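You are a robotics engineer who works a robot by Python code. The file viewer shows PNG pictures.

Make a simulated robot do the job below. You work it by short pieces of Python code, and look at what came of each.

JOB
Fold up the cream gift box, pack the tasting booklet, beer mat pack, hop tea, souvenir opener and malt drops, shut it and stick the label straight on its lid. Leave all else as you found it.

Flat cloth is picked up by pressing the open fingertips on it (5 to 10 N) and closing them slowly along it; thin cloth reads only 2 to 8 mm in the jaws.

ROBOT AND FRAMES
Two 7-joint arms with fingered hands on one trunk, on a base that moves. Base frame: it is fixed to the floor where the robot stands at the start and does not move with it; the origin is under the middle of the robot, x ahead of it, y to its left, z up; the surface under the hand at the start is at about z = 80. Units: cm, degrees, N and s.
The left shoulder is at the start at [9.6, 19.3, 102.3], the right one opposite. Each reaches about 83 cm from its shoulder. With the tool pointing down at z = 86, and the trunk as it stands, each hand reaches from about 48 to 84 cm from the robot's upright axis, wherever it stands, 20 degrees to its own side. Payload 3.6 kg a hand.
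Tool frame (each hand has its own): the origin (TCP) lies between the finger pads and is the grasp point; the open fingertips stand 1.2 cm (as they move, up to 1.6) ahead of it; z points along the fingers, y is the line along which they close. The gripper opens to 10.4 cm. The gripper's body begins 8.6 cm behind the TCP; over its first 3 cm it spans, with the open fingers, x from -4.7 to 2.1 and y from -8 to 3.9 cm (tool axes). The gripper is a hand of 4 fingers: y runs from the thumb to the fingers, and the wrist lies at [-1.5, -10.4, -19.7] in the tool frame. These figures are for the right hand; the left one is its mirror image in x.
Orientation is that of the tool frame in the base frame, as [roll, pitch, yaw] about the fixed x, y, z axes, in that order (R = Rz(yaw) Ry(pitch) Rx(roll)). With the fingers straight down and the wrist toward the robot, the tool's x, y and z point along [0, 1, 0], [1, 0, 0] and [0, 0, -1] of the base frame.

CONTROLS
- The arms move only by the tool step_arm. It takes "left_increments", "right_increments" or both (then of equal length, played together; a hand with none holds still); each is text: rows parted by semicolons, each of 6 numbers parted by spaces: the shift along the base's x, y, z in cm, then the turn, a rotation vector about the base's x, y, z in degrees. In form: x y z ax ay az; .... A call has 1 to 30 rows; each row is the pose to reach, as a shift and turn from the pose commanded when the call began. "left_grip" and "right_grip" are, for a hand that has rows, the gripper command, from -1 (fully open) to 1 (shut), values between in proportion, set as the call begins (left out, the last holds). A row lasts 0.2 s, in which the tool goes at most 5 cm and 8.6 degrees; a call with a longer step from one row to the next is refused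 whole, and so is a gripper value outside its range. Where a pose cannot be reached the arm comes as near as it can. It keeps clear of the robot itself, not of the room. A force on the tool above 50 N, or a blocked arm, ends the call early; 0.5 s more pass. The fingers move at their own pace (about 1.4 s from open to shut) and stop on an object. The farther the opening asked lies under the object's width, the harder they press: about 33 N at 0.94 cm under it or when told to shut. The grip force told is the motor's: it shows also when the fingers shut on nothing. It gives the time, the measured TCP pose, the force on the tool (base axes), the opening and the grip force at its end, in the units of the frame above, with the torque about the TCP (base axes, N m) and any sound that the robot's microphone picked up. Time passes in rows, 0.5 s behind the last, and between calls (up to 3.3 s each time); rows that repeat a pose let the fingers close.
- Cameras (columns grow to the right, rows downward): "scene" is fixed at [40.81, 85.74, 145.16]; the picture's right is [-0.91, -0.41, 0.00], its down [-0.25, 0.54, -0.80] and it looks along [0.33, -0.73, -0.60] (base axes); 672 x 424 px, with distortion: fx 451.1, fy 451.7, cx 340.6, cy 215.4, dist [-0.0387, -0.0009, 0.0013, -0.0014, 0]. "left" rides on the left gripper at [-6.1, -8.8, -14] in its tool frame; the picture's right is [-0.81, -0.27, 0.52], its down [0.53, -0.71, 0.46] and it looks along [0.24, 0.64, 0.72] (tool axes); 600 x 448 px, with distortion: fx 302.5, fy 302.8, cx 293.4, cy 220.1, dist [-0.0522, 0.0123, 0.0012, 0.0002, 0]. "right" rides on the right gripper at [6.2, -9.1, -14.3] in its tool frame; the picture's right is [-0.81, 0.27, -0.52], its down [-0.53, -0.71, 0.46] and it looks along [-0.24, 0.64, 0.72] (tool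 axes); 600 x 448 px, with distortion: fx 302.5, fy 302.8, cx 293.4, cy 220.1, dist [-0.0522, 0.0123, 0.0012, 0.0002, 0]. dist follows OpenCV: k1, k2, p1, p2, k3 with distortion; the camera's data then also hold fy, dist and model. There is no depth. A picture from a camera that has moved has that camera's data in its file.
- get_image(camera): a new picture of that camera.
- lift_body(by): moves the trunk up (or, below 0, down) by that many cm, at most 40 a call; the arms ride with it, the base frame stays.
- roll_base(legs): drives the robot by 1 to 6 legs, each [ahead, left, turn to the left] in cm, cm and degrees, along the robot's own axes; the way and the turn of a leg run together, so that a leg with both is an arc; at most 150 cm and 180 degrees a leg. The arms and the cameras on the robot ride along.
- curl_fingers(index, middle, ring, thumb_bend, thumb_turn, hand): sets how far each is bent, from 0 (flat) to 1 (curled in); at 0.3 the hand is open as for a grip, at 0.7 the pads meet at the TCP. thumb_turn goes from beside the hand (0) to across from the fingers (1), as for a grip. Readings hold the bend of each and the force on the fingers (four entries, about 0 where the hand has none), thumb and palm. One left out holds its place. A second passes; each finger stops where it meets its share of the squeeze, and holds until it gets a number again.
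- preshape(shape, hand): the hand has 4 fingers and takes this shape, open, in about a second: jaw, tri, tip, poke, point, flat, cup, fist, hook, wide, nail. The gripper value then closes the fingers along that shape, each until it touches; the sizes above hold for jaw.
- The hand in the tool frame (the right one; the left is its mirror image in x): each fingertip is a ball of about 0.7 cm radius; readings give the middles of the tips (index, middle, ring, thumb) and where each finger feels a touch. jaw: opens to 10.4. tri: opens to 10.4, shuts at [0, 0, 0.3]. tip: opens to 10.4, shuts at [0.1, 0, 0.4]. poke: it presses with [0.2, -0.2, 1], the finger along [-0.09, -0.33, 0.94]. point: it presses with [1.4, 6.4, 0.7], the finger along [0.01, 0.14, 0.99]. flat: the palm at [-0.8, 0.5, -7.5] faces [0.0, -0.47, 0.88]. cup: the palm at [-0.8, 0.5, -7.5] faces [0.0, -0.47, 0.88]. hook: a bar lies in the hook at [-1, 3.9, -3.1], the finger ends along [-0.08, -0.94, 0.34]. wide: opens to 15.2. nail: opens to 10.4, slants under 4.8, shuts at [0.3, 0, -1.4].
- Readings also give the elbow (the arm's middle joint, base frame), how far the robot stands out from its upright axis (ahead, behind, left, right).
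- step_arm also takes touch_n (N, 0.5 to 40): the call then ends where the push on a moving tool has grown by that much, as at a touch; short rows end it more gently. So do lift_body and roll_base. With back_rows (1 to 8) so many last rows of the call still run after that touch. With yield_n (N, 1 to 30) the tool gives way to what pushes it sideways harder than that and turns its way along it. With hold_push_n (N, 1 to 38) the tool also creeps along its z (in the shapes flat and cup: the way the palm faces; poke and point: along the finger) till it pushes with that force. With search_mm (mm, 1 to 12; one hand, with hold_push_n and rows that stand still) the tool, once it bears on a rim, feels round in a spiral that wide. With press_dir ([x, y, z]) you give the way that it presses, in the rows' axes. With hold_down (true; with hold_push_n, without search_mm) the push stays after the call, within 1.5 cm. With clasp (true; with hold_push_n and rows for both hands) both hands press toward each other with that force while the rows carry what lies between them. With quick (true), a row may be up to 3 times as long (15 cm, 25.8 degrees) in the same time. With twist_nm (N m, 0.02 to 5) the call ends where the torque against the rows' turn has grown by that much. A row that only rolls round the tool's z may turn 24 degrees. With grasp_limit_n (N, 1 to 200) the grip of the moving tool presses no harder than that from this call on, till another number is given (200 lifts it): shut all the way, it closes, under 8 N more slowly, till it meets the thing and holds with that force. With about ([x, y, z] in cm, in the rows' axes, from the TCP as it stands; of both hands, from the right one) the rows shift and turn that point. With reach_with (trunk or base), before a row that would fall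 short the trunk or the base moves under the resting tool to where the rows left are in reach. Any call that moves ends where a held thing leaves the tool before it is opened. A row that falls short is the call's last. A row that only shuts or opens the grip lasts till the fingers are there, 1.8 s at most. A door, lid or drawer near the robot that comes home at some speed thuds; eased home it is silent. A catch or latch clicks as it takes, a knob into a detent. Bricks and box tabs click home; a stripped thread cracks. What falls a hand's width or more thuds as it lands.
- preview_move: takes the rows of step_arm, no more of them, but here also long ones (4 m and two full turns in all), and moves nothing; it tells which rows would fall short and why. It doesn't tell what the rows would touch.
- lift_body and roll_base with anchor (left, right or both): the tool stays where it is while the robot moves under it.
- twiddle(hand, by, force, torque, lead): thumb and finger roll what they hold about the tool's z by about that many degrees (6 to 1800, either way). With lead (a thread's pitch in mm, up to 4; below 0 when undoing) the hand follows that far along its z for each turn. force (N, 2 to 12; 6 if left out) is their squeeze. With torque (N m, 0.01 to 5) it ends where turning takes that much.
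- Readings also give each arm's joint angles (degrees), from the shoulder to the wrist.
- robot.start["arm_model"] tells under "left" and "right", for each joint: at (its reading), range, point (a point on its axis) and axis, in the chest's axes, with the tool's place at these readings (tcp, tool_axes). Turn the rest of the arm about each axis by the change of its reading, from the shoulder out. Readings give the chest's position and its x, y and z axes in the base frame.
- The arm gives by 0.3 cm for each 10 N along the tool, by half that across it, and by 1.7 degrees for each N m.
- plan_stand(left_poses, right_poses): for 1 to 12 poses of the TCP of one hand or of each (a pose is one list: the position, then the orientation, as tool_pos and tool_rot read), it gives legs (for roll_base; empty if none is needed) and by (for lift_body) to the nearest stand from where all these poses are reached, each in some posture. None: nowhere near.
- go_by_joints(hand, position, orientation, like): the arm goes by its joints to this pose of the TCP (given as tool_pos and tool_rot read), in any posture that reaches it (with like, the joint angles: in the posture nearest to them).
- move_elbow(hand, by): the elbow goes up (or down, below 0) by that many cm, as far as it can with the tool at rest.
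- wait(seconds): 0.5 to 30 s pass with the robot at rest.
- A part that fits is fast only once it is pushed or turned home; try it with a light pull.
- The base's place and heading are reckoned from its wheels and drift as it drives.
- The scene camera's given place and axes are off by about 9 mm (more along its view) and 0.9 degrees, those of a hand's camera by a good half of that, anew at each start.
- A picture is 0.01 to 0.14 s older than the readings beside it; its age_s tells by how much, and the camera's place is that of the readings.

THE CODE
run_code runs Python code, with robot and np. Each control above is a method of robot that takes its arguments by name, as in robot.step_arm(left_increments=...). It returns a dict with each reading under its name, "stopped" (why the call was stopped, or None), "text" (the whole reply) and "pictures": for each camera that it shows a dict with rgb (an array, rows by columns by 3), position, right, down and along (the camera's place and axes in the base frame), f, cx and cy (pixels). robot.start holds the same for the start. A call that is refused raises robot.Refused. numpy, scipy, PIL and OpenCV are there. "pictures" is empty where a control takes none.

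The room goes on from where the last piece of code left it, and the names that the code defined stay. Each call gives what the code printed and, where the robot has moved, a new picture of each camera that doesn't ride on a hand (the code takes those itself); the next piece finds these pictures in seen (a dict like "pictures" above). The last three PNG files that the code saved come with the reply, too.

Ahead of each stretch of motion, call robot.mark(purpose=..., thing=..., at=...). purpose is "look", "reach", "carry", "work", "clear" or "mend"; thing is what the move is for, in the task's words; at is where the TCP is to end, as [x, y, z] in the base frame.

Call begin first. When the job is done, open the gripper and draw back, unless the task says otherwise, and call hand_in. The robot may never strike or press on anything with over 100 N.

Request:
begin()

```text
The code runs in /workdir/runs/start0.
time_s: 0.0
left_tool_pos: [43.05, 12.29, 92.73]
left_tool_rot: [180.0, 0.0, 90.0]
left_force: [0.5, -0.2, 0.6]
left_wrist_torque: [-0.01, 0.01, 0.02]
left_gripper_width: 10.35
left_grasp_force: 0.0
left_shape: jaw
left_bend: [0.3, 0.3, 0.3, 0.3, 0.97]
left_finger forces: [0.0, 0.0, 0.1, 0.0, 0.1, 0.0]
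left_fingertips: [[-0.64, 5.75, 0.36], [1.09, 5.91, 0.39], [2.79, 5.97, -0.08], [0.04, -5.88, 0.22]]
left_joint angles: [114.3, 44.2, -50.5, 140.6, 67.9, -115.2, 79.4]
left_elbow: [33.64, 39.39, 98.98]
right_tool_pos: [50.83, -28.08, 102.3]
right_tool_rot: [-179.9, 0.0, 90.1]
right_force: [-0.1, -0.6, -0.1]
right_wrist_torque: [-0.01, -0.03, 0.02]
right_gripper_width: 10.33
right_grasp_force: 0.1
right_shape: jaw
right_bend: [0.3, 0.3, 0.3, 0.3, 0.97]
right_finger forces: [0.0, 0.0, 0.0, 0.0, 0.1, 0.0]
right_fingertips: [[0.65, 5.8, 0.28], [-1.12, 5.92, 0.35], [-2.83, 5.89, 0.03], [0.02, -5.88, 0.21]]
right_joint angles: [21.9, 120.3, 36.2, 113.3, 100.1, -65.4, 42.6]
right_elbow: [16.56, -45.22, 118.17]
trunk travel left (down, up): [-25.0, 28.6]
robot x, y, heading: [0.2, -0.18, -0.1]
stands out: [58.3, 29.2, 46.9, 53.1]
chest position: [8.15, -0.02, 103.5]
chest axes: [[0.8012, 0.0, -0.5984], [0.0, 1.0, 0.0], [0.5984, 0.0, 0.8012]]
at 0 s; pictures: scene
```

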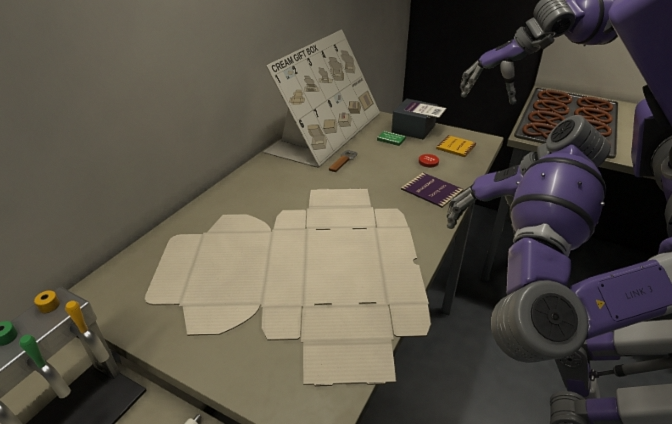

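```python
import numpy as np, cv2
from PIL import Image
print(robot.start.keys())
print(robot.start['arm_model'])
P={}
for c in ['scene','left','right']:
    r=robot.get_image(camera=c)
    print(r.keys())
    p=r['pictures'][c]
    P[c]=p
    print({k:v for k,v in p.items() if k!='rgb'})
    im=Image.fromarray(p['rgb'])
    im.resize((im.width*2,im.height*2),Image.LANCZOS).save(f'{c}0.png')
```

```text
dict_keys(['stopped', 'text', 'time_s', 'left_tool_pos', 'left_tool_rot', 'left_force', 'left_wrist_torque', 'left_gripper_width', 'left_grasp_force', 'left_shape', 'left_bend', 'left_finger forces', 'left_fingertips', 'left_joint angles', 'left_elbow', 'right_tool_pos', 'right_tool_rot', 'right_force', 'right_wrist_torque', 'right_gripper_width', 'right_grasp_force', 'right_shape', 'right_bend', 'right_finger forces', 'right_fingertips', 'right_joint angles', 'right_elbow', 'trunk travel left (down, up)', 'robot x, y, heading', 'stands out', 'chest position', 'chest axes', 'pictures', 'arm_model'])
{'left': {'at': [114.34, 44.15, -50.49, 140.65, 67.9, -115.17, 79.41], 'range': [[-66.0, 170.0], [-23.0, 147.0], [-147.0, 147.0], [2.0, 144.0], [-164.0, 164.0], [-115.0, 115.0], [-172.0, 172.0]], 'point': [[2.0, 12.46, 0.0], [2.0, 19.26, 0.0], [8.12, 25.78, 2.77], [23.06, 39.38, 11.56], [21.45, 31.22, 16.49], [14.38, 13.8, 21.96], [19.66, 13.8, 20.42]], 'axis': [[0.0, -1.0, 0.0], [-0.4121, 0.0, 0.9111], [-0.6538, -0.6965, -0.2957], [0.7217, -0.4565, -0.5204], [0.3613, 0.8896, -0.2794], [-0.2755, -0.1844, -0.9434], [-0.9599, -0.0002, 0.2804]], 'slides': [False, False, False, False, False, False, False], 'tcp': [34.54, 12.3, 12.39], 'tool_axes': [[-0.0003, 1.0, -0.0005], [0.8016, 0.0006, 0.5979], [0.5979, -0.0002, -0.8016]]}, 'right': {'at': [21.92, 120.31, 36.24, 113.29, 100.13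, -65.44, 42.62], 'range': [[-66.0, 170.0], [-23.0, 147.0], [-147.0, 147.0], [2.0, 144.0], [-164.0, 164.0], [-115.0, 115.0], [-172.0, 172.0]], 'point': [[2.0, -12.46, 0.0], [2.0, -19.26, 0.0], [0.24, -27.34, 4.38], [-2.25, -45.33, 16.87], [3.3, -41.62, 23.86], [14.79, -29.57, 34.17], [20.07, -29.58, 32.63]], 'axis': [[0.0, -1.0, 0.0], [-0.9277, 0.0, -0.3733], [-0.1884, -0.8633, 0.4682], [-0.8084, 0.407, 0.4253], [0.5867, 0.6154, 0.5263], [0.1889, -0.736, 0.65], [0.9601, -0.0006, -0.2797]], 'slides': [False, False, False, False, False, False, False], 'tcp': [34.96, -28.08, 24.62], 'tool_axes': [[0.0007, 1.0, 0.0001], [0.8012, -0.0006, 0.5984], [0.5984, -0.0003, -0.8012]]}}
dict_keys(['stopped', 'text', 'taken', 'pictures'])
{'position': array([ 40.81,  85.74, 145.16]), 'right': array([-0.9104, -0.4137,  0.    ]), 'down': array([-0.2467,  0.5429, -0.8027]), 'along': array([ 0.3321, -0.7308, -0.5963]), 'f': 451.1, 'cx': 340.6, 'cy': 215.4, 'fy': 451.7, 'dist': array([-0.0387, -0.0009,  0.0013, -0.0014,  0.    ]), 'model': 'radial', 'age_s': 0.085}
dict_keys(['stopped', 'text', 'taken', 'pictures'])
{'position': array([ 34.2 ,   6.15, 106.8 ]), 'right': array([-0.2736, -0.8111, -0.5171]), 'down': array([-0.7147,  0.5313, -0.455 ]), 'along': array([ 0.6438,  0.245 , -0.7249]), 'f': 302.5, 'cx': 293.4, 'cy': 220.1, 'fy': 302.8, 'dist': array([-0.0522,  0.0123,  0.0012,  0.0002,  0.    ]), 'model': 'radial', 'age_s': 0.049}
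dict_keys(['stopped', 'text', 'taken', 'pictures'])
{'position': array([ 41.82, -21.89, 116.72]), 'right': array([ 0.2747, -0.8103,  0.5176]), 'down': array([-0.7142, -0.5324, -0.4543]), 'along': array([ 0.6437, -0.2449, -0.725 ]), 'f': 302.5, 'cx': 293.4, 'cy': 220.1, 'fy': 302.8, 'dist': array([-0.0522,  0.0123,  0.0012,  0.0002,  0.    ]), 'model': 'radial', 'age_s': 0.046}
at 0 s; pictures: scene0.png, left0.png, right0.png
```

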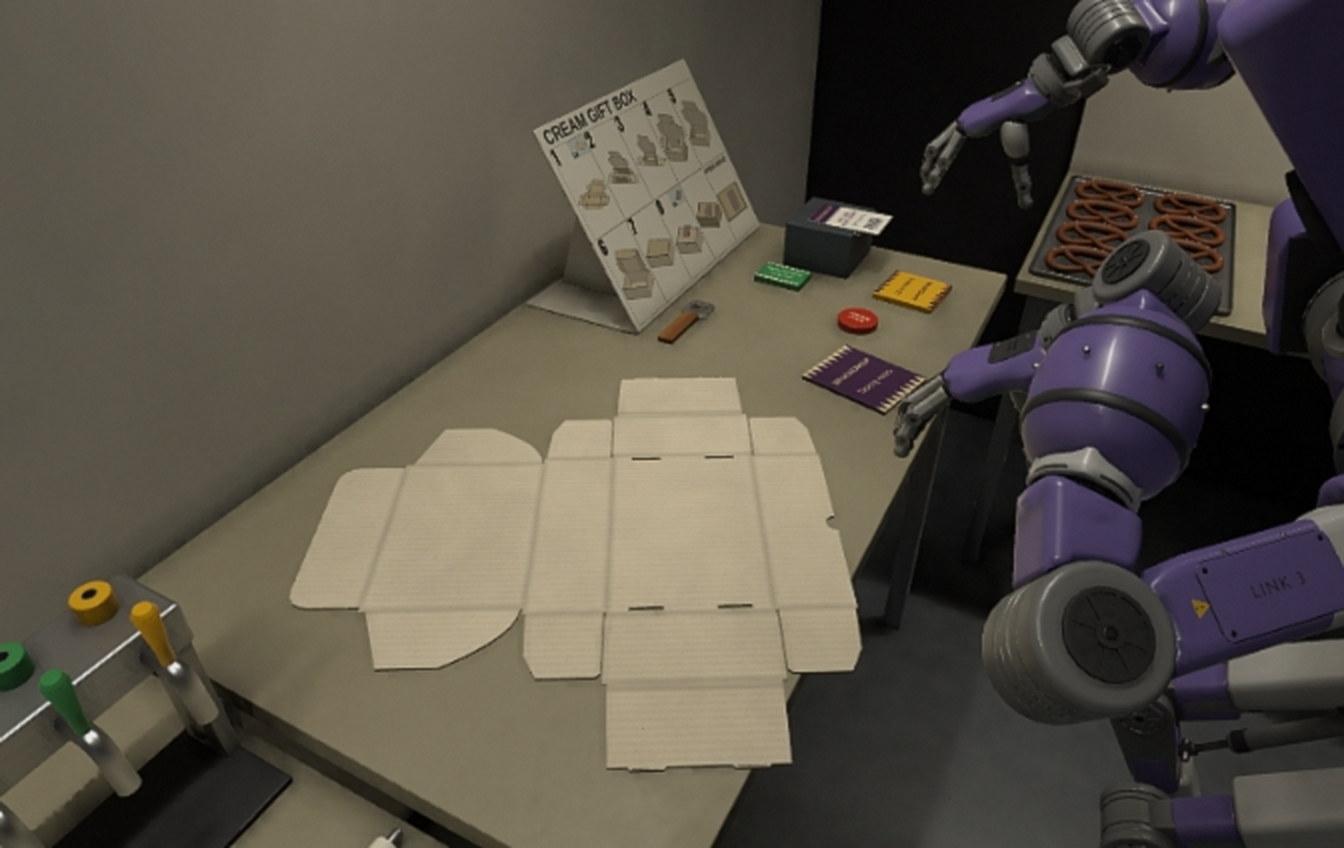

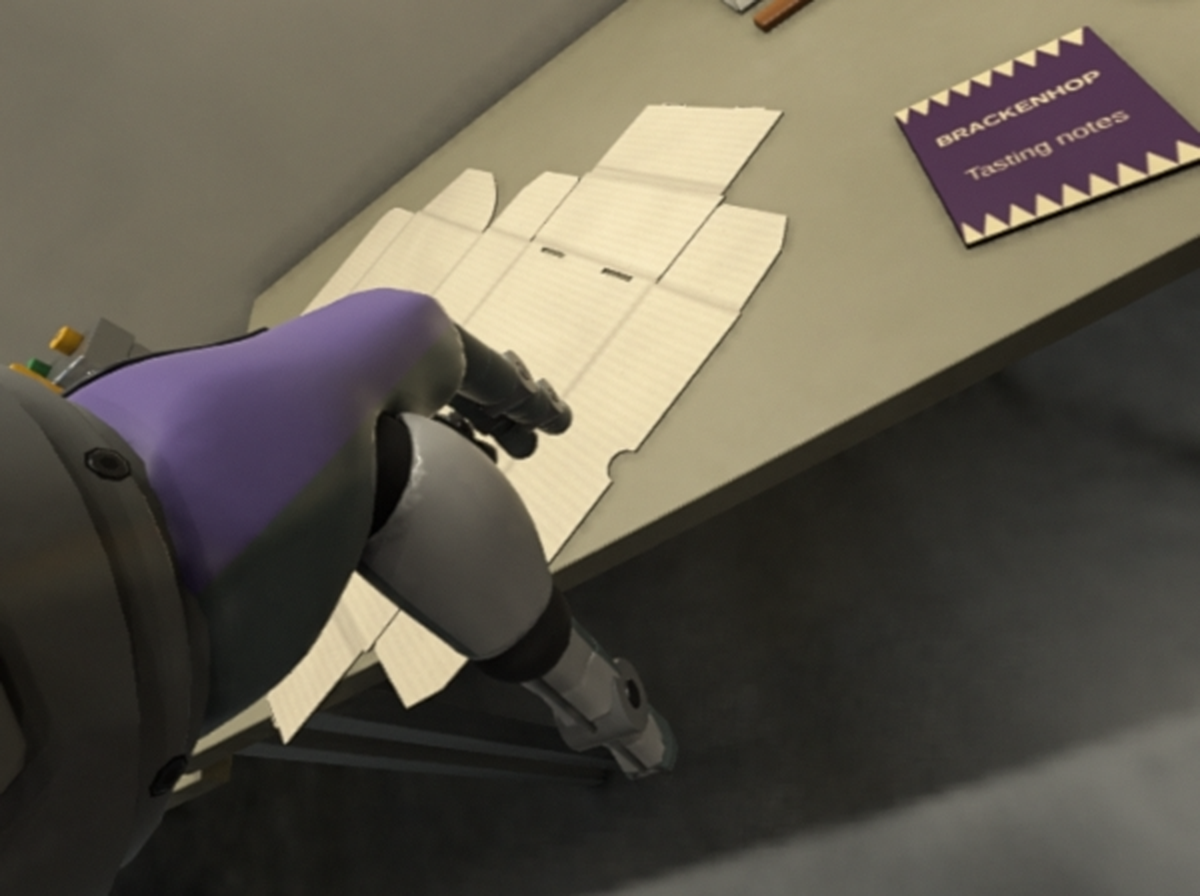

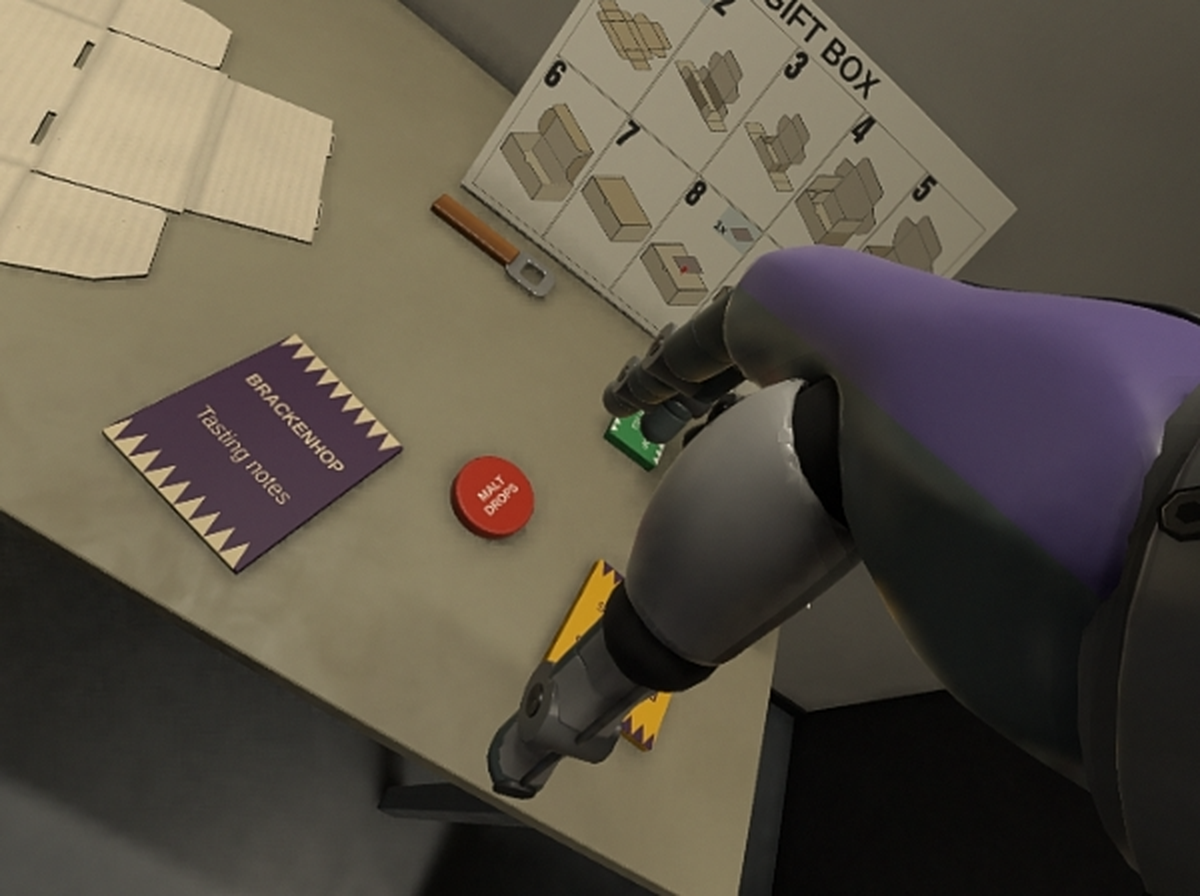

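```python
def grab(c,n=1):
    ps=[robot.get_image(camera=c)['pictures'][c] for i in range(n)]
    p=dict(ps[-1]); p['rgb']=np.mean([q['rgb'].astype(np.float32) for q in ps],0).round().astype(np.uint8)
    return p
def save(p,name,box=None,s=2):
    a=p['rgb'] if isinstance(p,dict) else p
    im=Image.fromarray(a)
    if box: im=im.crop(box)
    im.resize((int(im.width*s),int(im.height*s)),Image.BICUBIC).save(name)
def Kd(p):
    return np.array([[p['f'],0,p['cx']],[0,p['fy'],p['cy']],[0,0,1.]]),np.array(p['dist'],float)
def Rc(p): return np.array([p['right'],p['down'],p['along']],float)
def ray(p,uv):
    K,d=Kd(p)
    x=cv2.undistortPoints(np.array(uv,float).reshape(-1,1,2),K,d).reshape(-1,2)
    v=np.c_[x,np.ones(len(x))]@Rc(p)
    return v/np.linalg.norm(v,axis=1,keepdims=True)
def onz(p,uv,z):
    v=ray(p,uv); o=np.array(p['position'])
    return o+v*((z-o[2])/v[:,2])[:,None]
def proj(p,X):
    K,d=Kd(p); X=(np.array(X,float).reshape(-1,3)-p['position'])@Rc(p).T
    return cv2.projectPoints(X,np.zeros(3),np.zeros(3),K,d)[0].reshape(-1,2)
def tri(obs):
    A=np.zeros((3,3));b=np.zeros(3)
    for p,uv in obs:
        v=ray(p,uv)[0];M=np.eye(3)-np.outer(v,v);A+=M;b+=M@p['position']
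    X=np.linalg.solve(A,b)
    return X,[np.round(proj(p,X)[0]-uv,1) for p,uv in obs]
P0={c:grab(c,8) for c in ['scene','left','right']}
print(np.abs(P0['scene']['rgb'].astype(int)-P['scene']['rgb']).mean())
src=np.float32([[267,65],[342,30],[379.5,112],[319,166]])
H=cv2.getPerspectiveTransform(src,np.float32([[20,20],[1220,20],[1220,870],[20,870]]))
Image.fromarray(cv2.warpPerspective(P0['scene']['rgb'],H,(1240,890),flags=cv2.INTER_CUBIC)).save('card_s.png')
im=Image.fromarray(P0['right']['rgb']).crop((220,0,520,220)).resize((1500,1100),Image.BICUBIC).rotate(40,Image.BICUBIC,expand=True); im.save('card_r.png')
save(P0['scene'],'items.png',(320,80,510,220),7)
```

```text
0.6062209868224019
at 0 s; pictures: card_s.png, card_r.png, items.png
```

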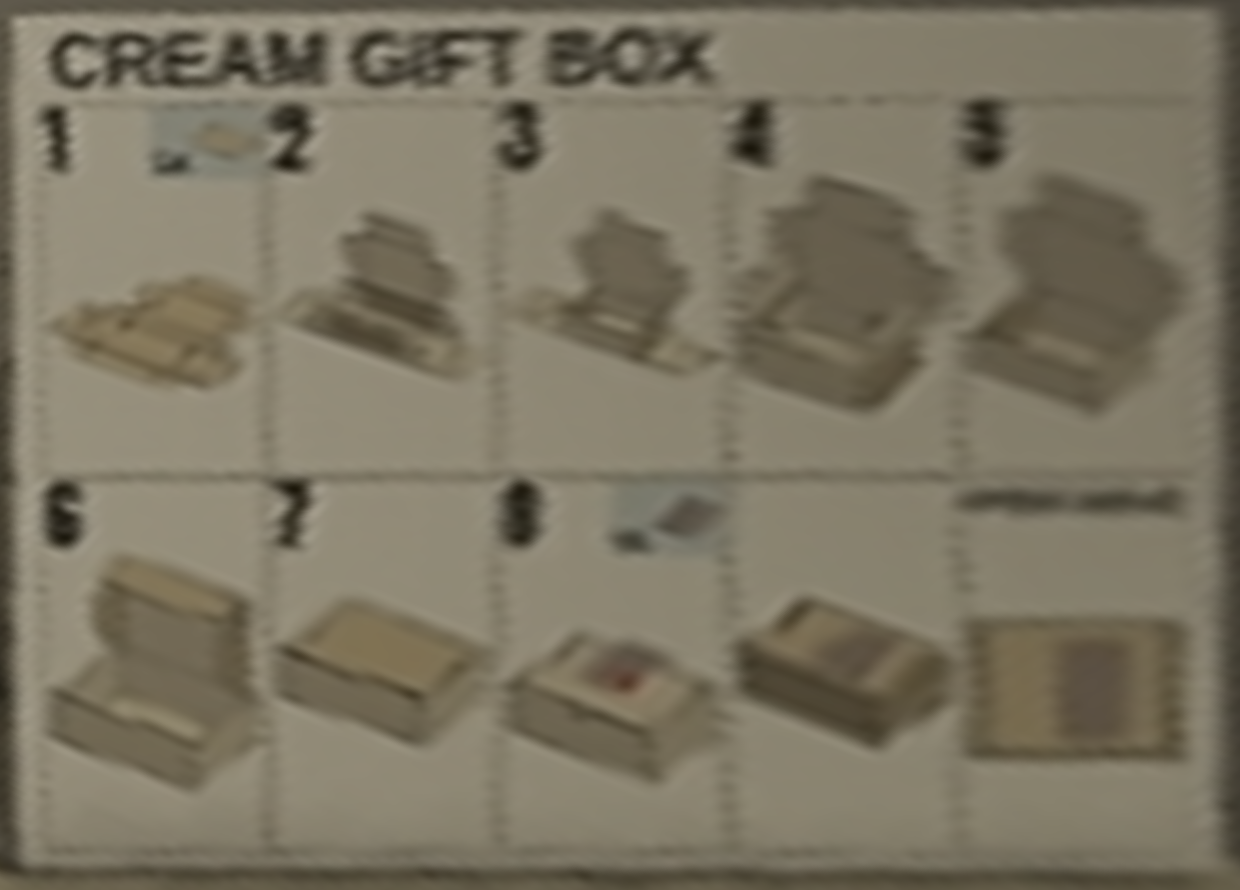

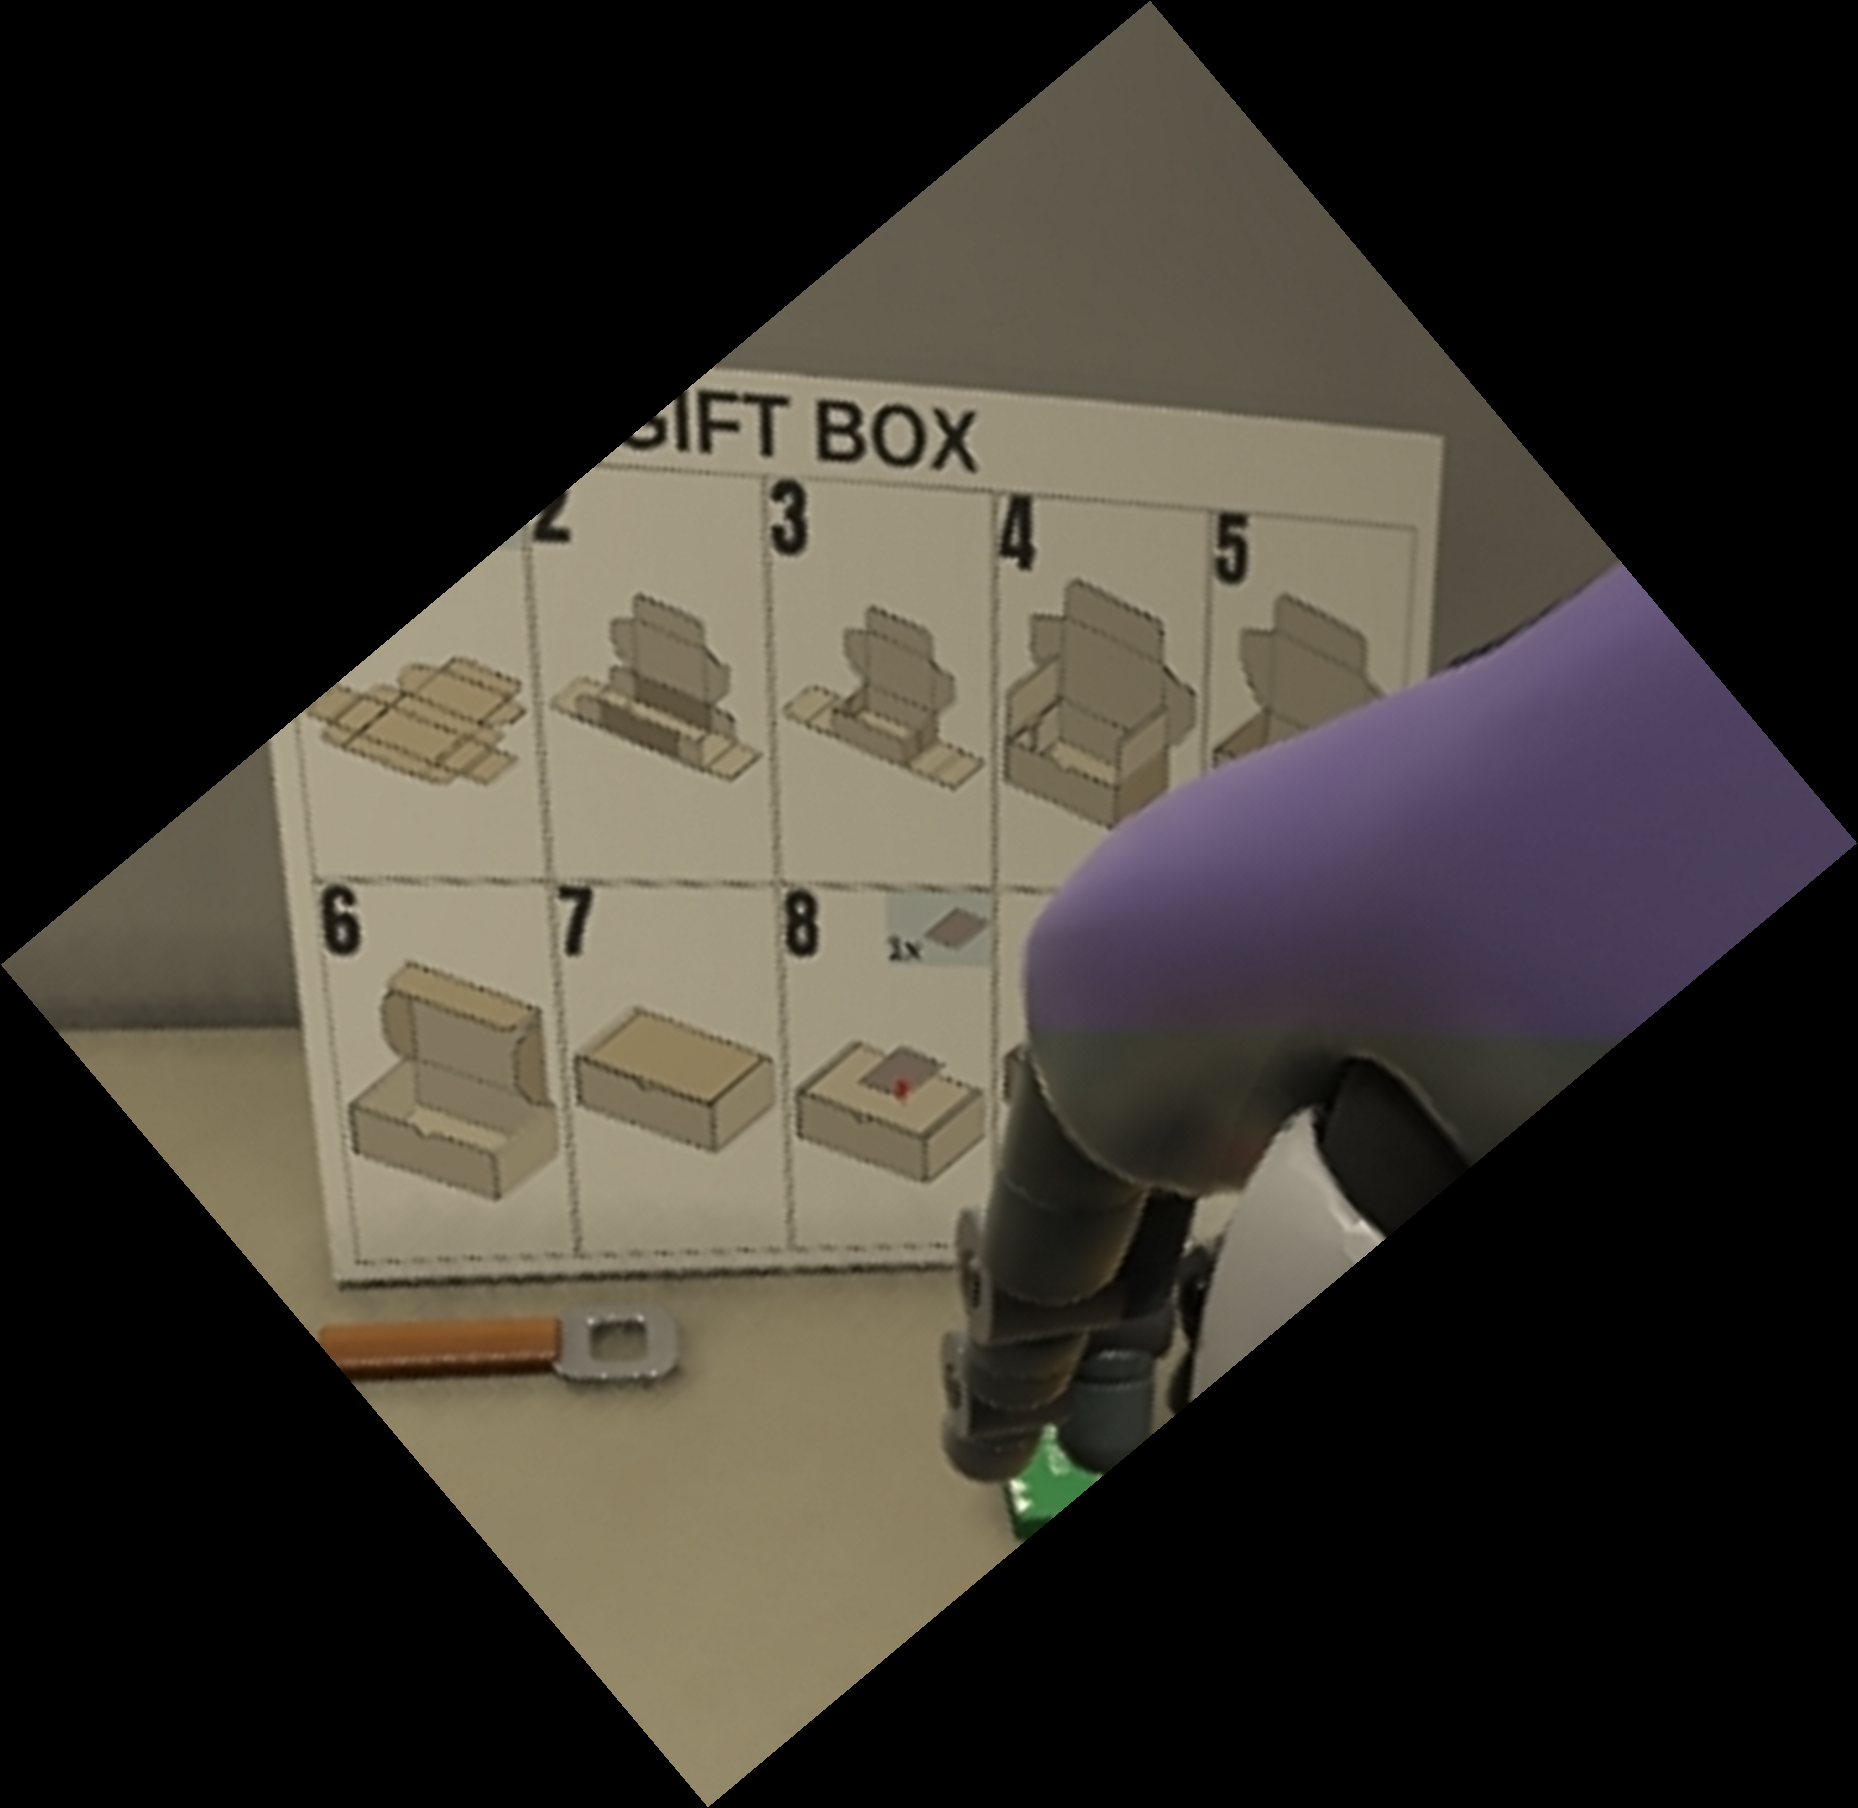

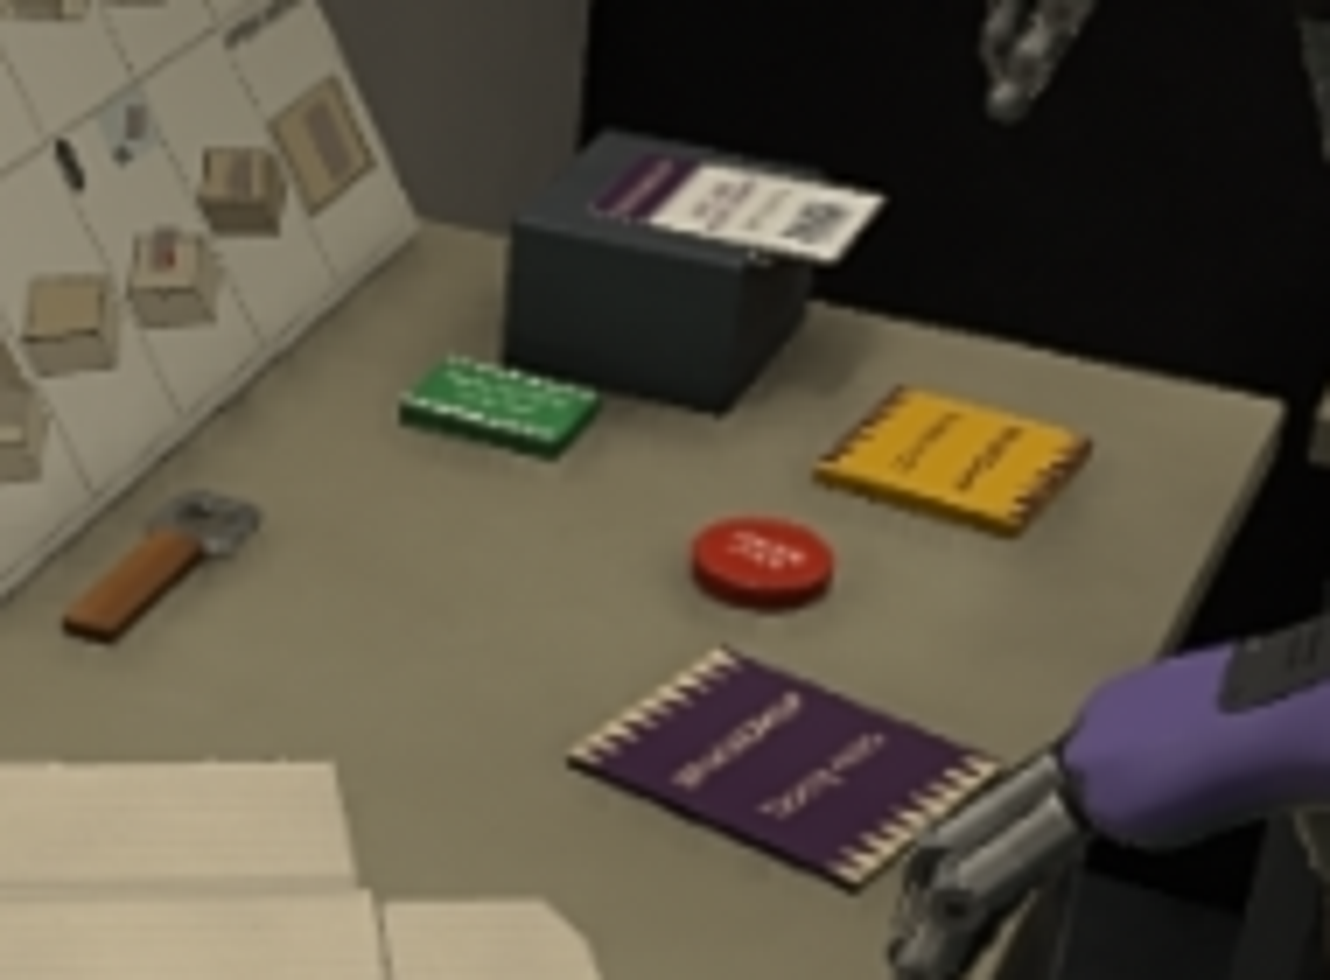

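```python
def ortho(p,z,xr,yr,s=10,grid=5,name=None,O=(0,0),th=0):
    # picture up = +x, picture left = +y
    xs=np.arange(xr[1],xr[0],-1/s); ys=np.arange(yr[1],yr[0],-1/s)
    X,Y=np.meshgrid(xs,ys,indexing='ij')
    c,sn=np.cos(np.radians(th)),np.sin(np.radians(th))
    W=np.c_[O[0]+c*X.ravel()-sn*Y.ravel(),O[1]+sn*X.ravel()+c*Y.ravel(),np.full(X.size,z)]
    C=(W-p['position'])@Rc(p).T
    x=C[:,0]/C[:,2];y=C[:,1]/C[:,2];r2=x*x+y*y;k1,k2,p1,p2,_=p['dist']
    xd=x*(1+k1*r2+k2*r2*r2)+2*p1*x*y+p2*(r2+2*x*x);yd=y*(1+k1*r2+k2*r2*r2)+p1*(r2+2*y*y)+2*p2*x*y
    u=xd*p['f']+p['cx'];v=yd*p['fy']+p['cy'];bad=(C[:,2]<=0)|(r2>2.5);u[bad]=-10
    im=cv2.remap(p['rgb'],u.reshape(X.shape).astype(np.float32),v.reshape(X.shape).astype(np.float32),cv2.INTER_CUBIC)
    if grid:
        ov=im.copy()
        for gx in np.arange(np.ceil(xr[0]/grid)*grid,xr[1],grid):
            r=int(round((xr[1]-gx)*s));cv2.line(ov,(0,r),(im.shape[1],r),(0,255,255),1);cv2.putText(im,f'{gx:g}',(2,r-2),0,0.45,(255,255,0),1);cv2.putText(ov,f'{gx:g}',(2,r-2),0,0.45,(255,255,0),1)
        for gy in np.arange(np.ceil(yr[0]/grid)*grid,yr[1],grid):
            q=int(round((yr[1]-gy)*s));cv2.line(ov,(q,0),(q,im.shape[0]),(0,255,255),1);cv2.putText(im,f'{gy:g}',(q+2,12),0,0.45,(255,255,0),1);cv2.putText(ov,f'{gy:g}',(q+2,12),0,0.45,(255,255,0),1)
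        im=cv2.addWeighted(im,0.75,ov,0.25,0)
    if name: Image.fromarray(im).save(name)
    return im
ortho(P0['scene'],80,(30,115),(-70,70),10,name='o_s.png')
ortho(P0['left'],80,(30,115),(-70,70),10,name='o_l.png')
ortho(P0['right'],80,(30,115),(-70,70),10,name='o_r.png')
S,L,Rr=P0['scene'],P0['left'],P0['right']
for obs in [[(S,(401.5,187.5)),(L,(447.5,57)),(Rr,(147.5,167))],[(S,(441.5,205.5)),(L,(483,122)),(Rr,(51.5,215.5))],[(S,(368.5,188.5)),(L,(391,55)),(Rr,(156,120.5))],[(S,(310,190)),(L,(323.5,52.5)),(Rr,(166,60))]]:
    print(tri(obs), tri(obs[1:]))
```

```text
(array([ 67.58158649, -11.70160157,  79.7964474 ]), [array([-0.6,  1.3]), array([ 0.6, -5.5]), array([-2.2,  1.7])]) (array([ 68.3254027 , -11.66790035,  78.87523175]), [array([-2. , -1.3]), array([-0.4,  2.1])])
(array([55.620695  , -7.82733069, 79.86166595]), [array([0.2, 1.8]), array([ 1.8, -5.2]), array([-1.4, -0.6])]) (array([55.87498586, -7.70467072, 79.07376713]), [array([-0.5, -0.3]), array([-0.1,  0.5])])
(array([75.51413017, -7.88638847, 79.70947452]), [array([-0.9,  0.9]), array([-0.2, -5.4]), array([-2.7,  2.6])]) (array([76.63988051, -7.77692128, 78.70422508]), [array([-2.5, -1.8]), array([-0.4,  3. ])])
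(array([89.31961465, -1.3022474 , 79.43949737]), [array([-0.3,  0.8]), array([-1.7, -4.1]), array([-1.5,  3. ])]) (array([90.26262402, -1.10426849, 78.75922631]), [array([-2.6, -2. ]), array([-0.3,  3.5])])
at 0 s; pictures: o_s.png, o_l.png, o_r.png
```

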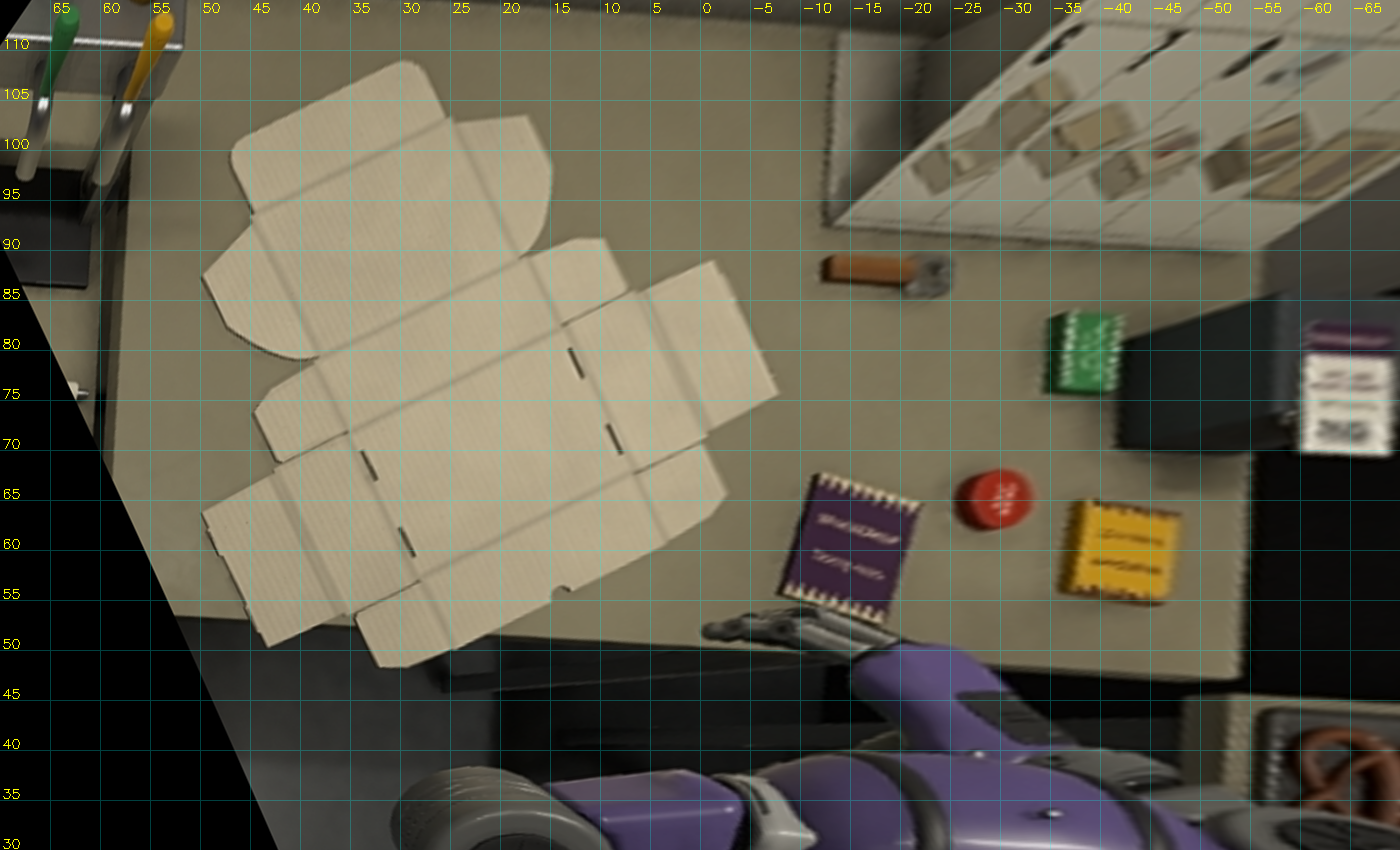

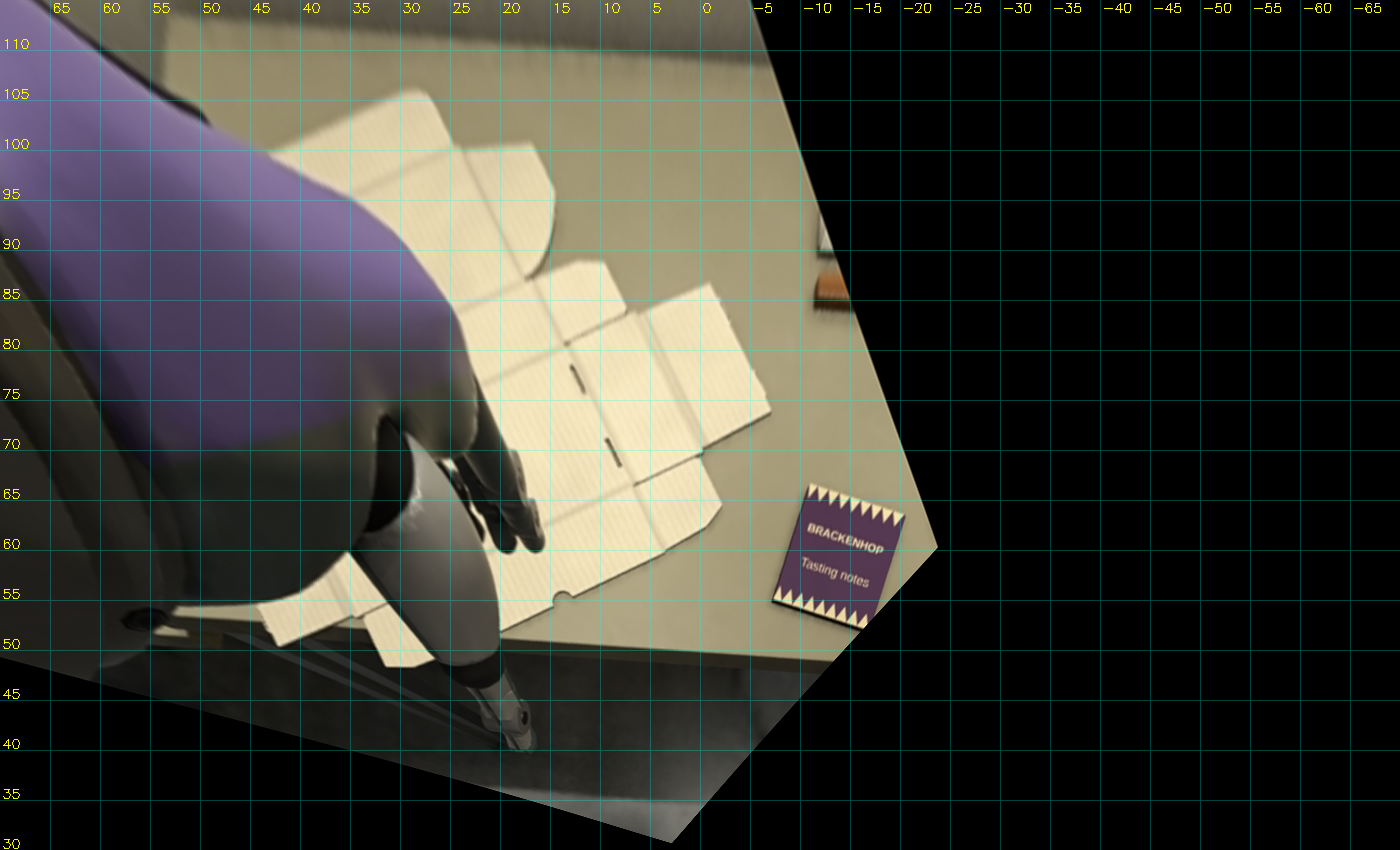

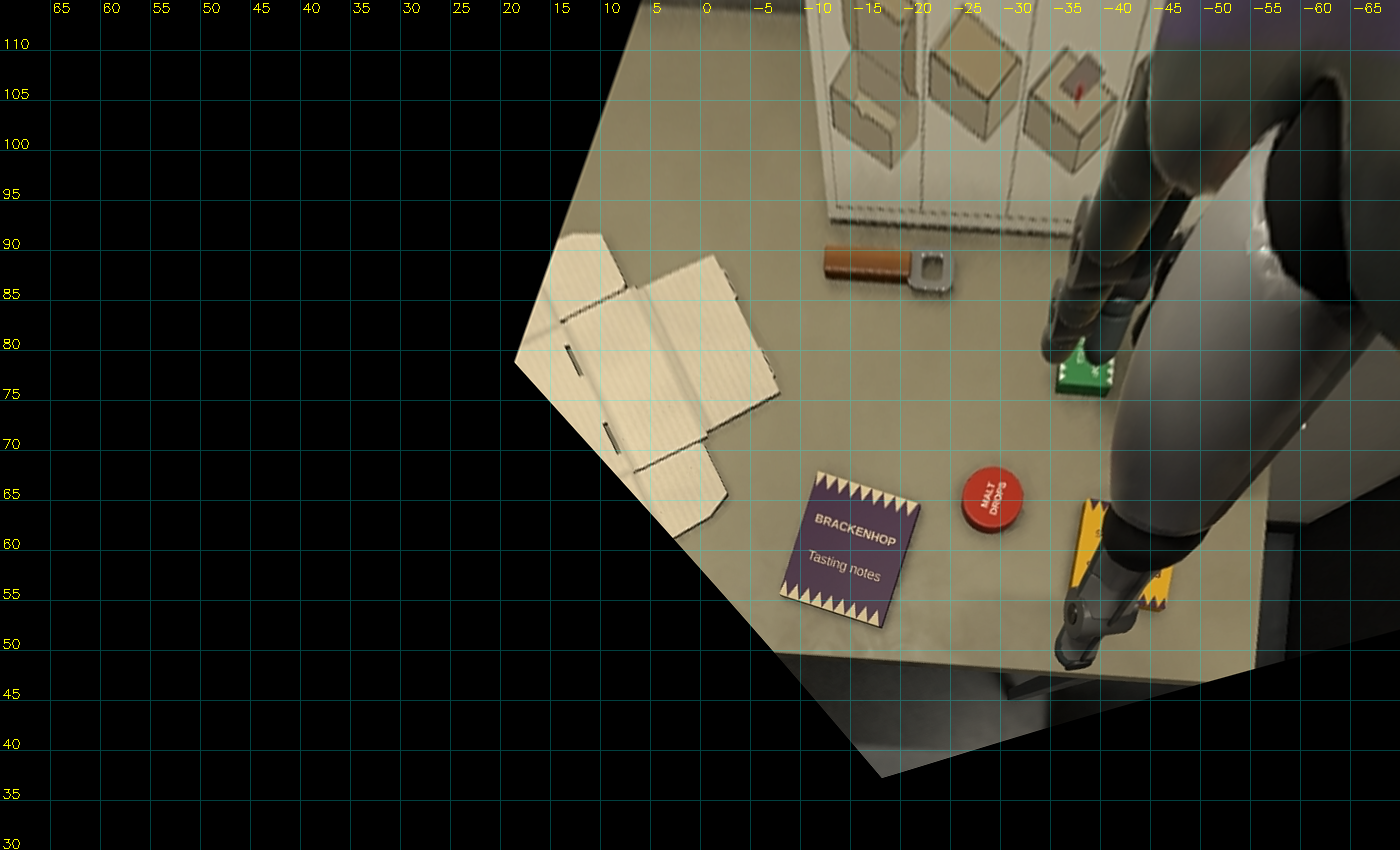

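```python
ortho(P0['scene'],80,(-20,45),(-33,33),20,grid=5,name='o_s.png',O=(69.7,20.8),th=25.3)
save(P0['left'],'l.png',(100,30,420,390),4)
save(P0['right'],'r.png',(0,0,200,160),6)
```

```text
at 0 s; pictures: o_s.png, l.png, r.png
```

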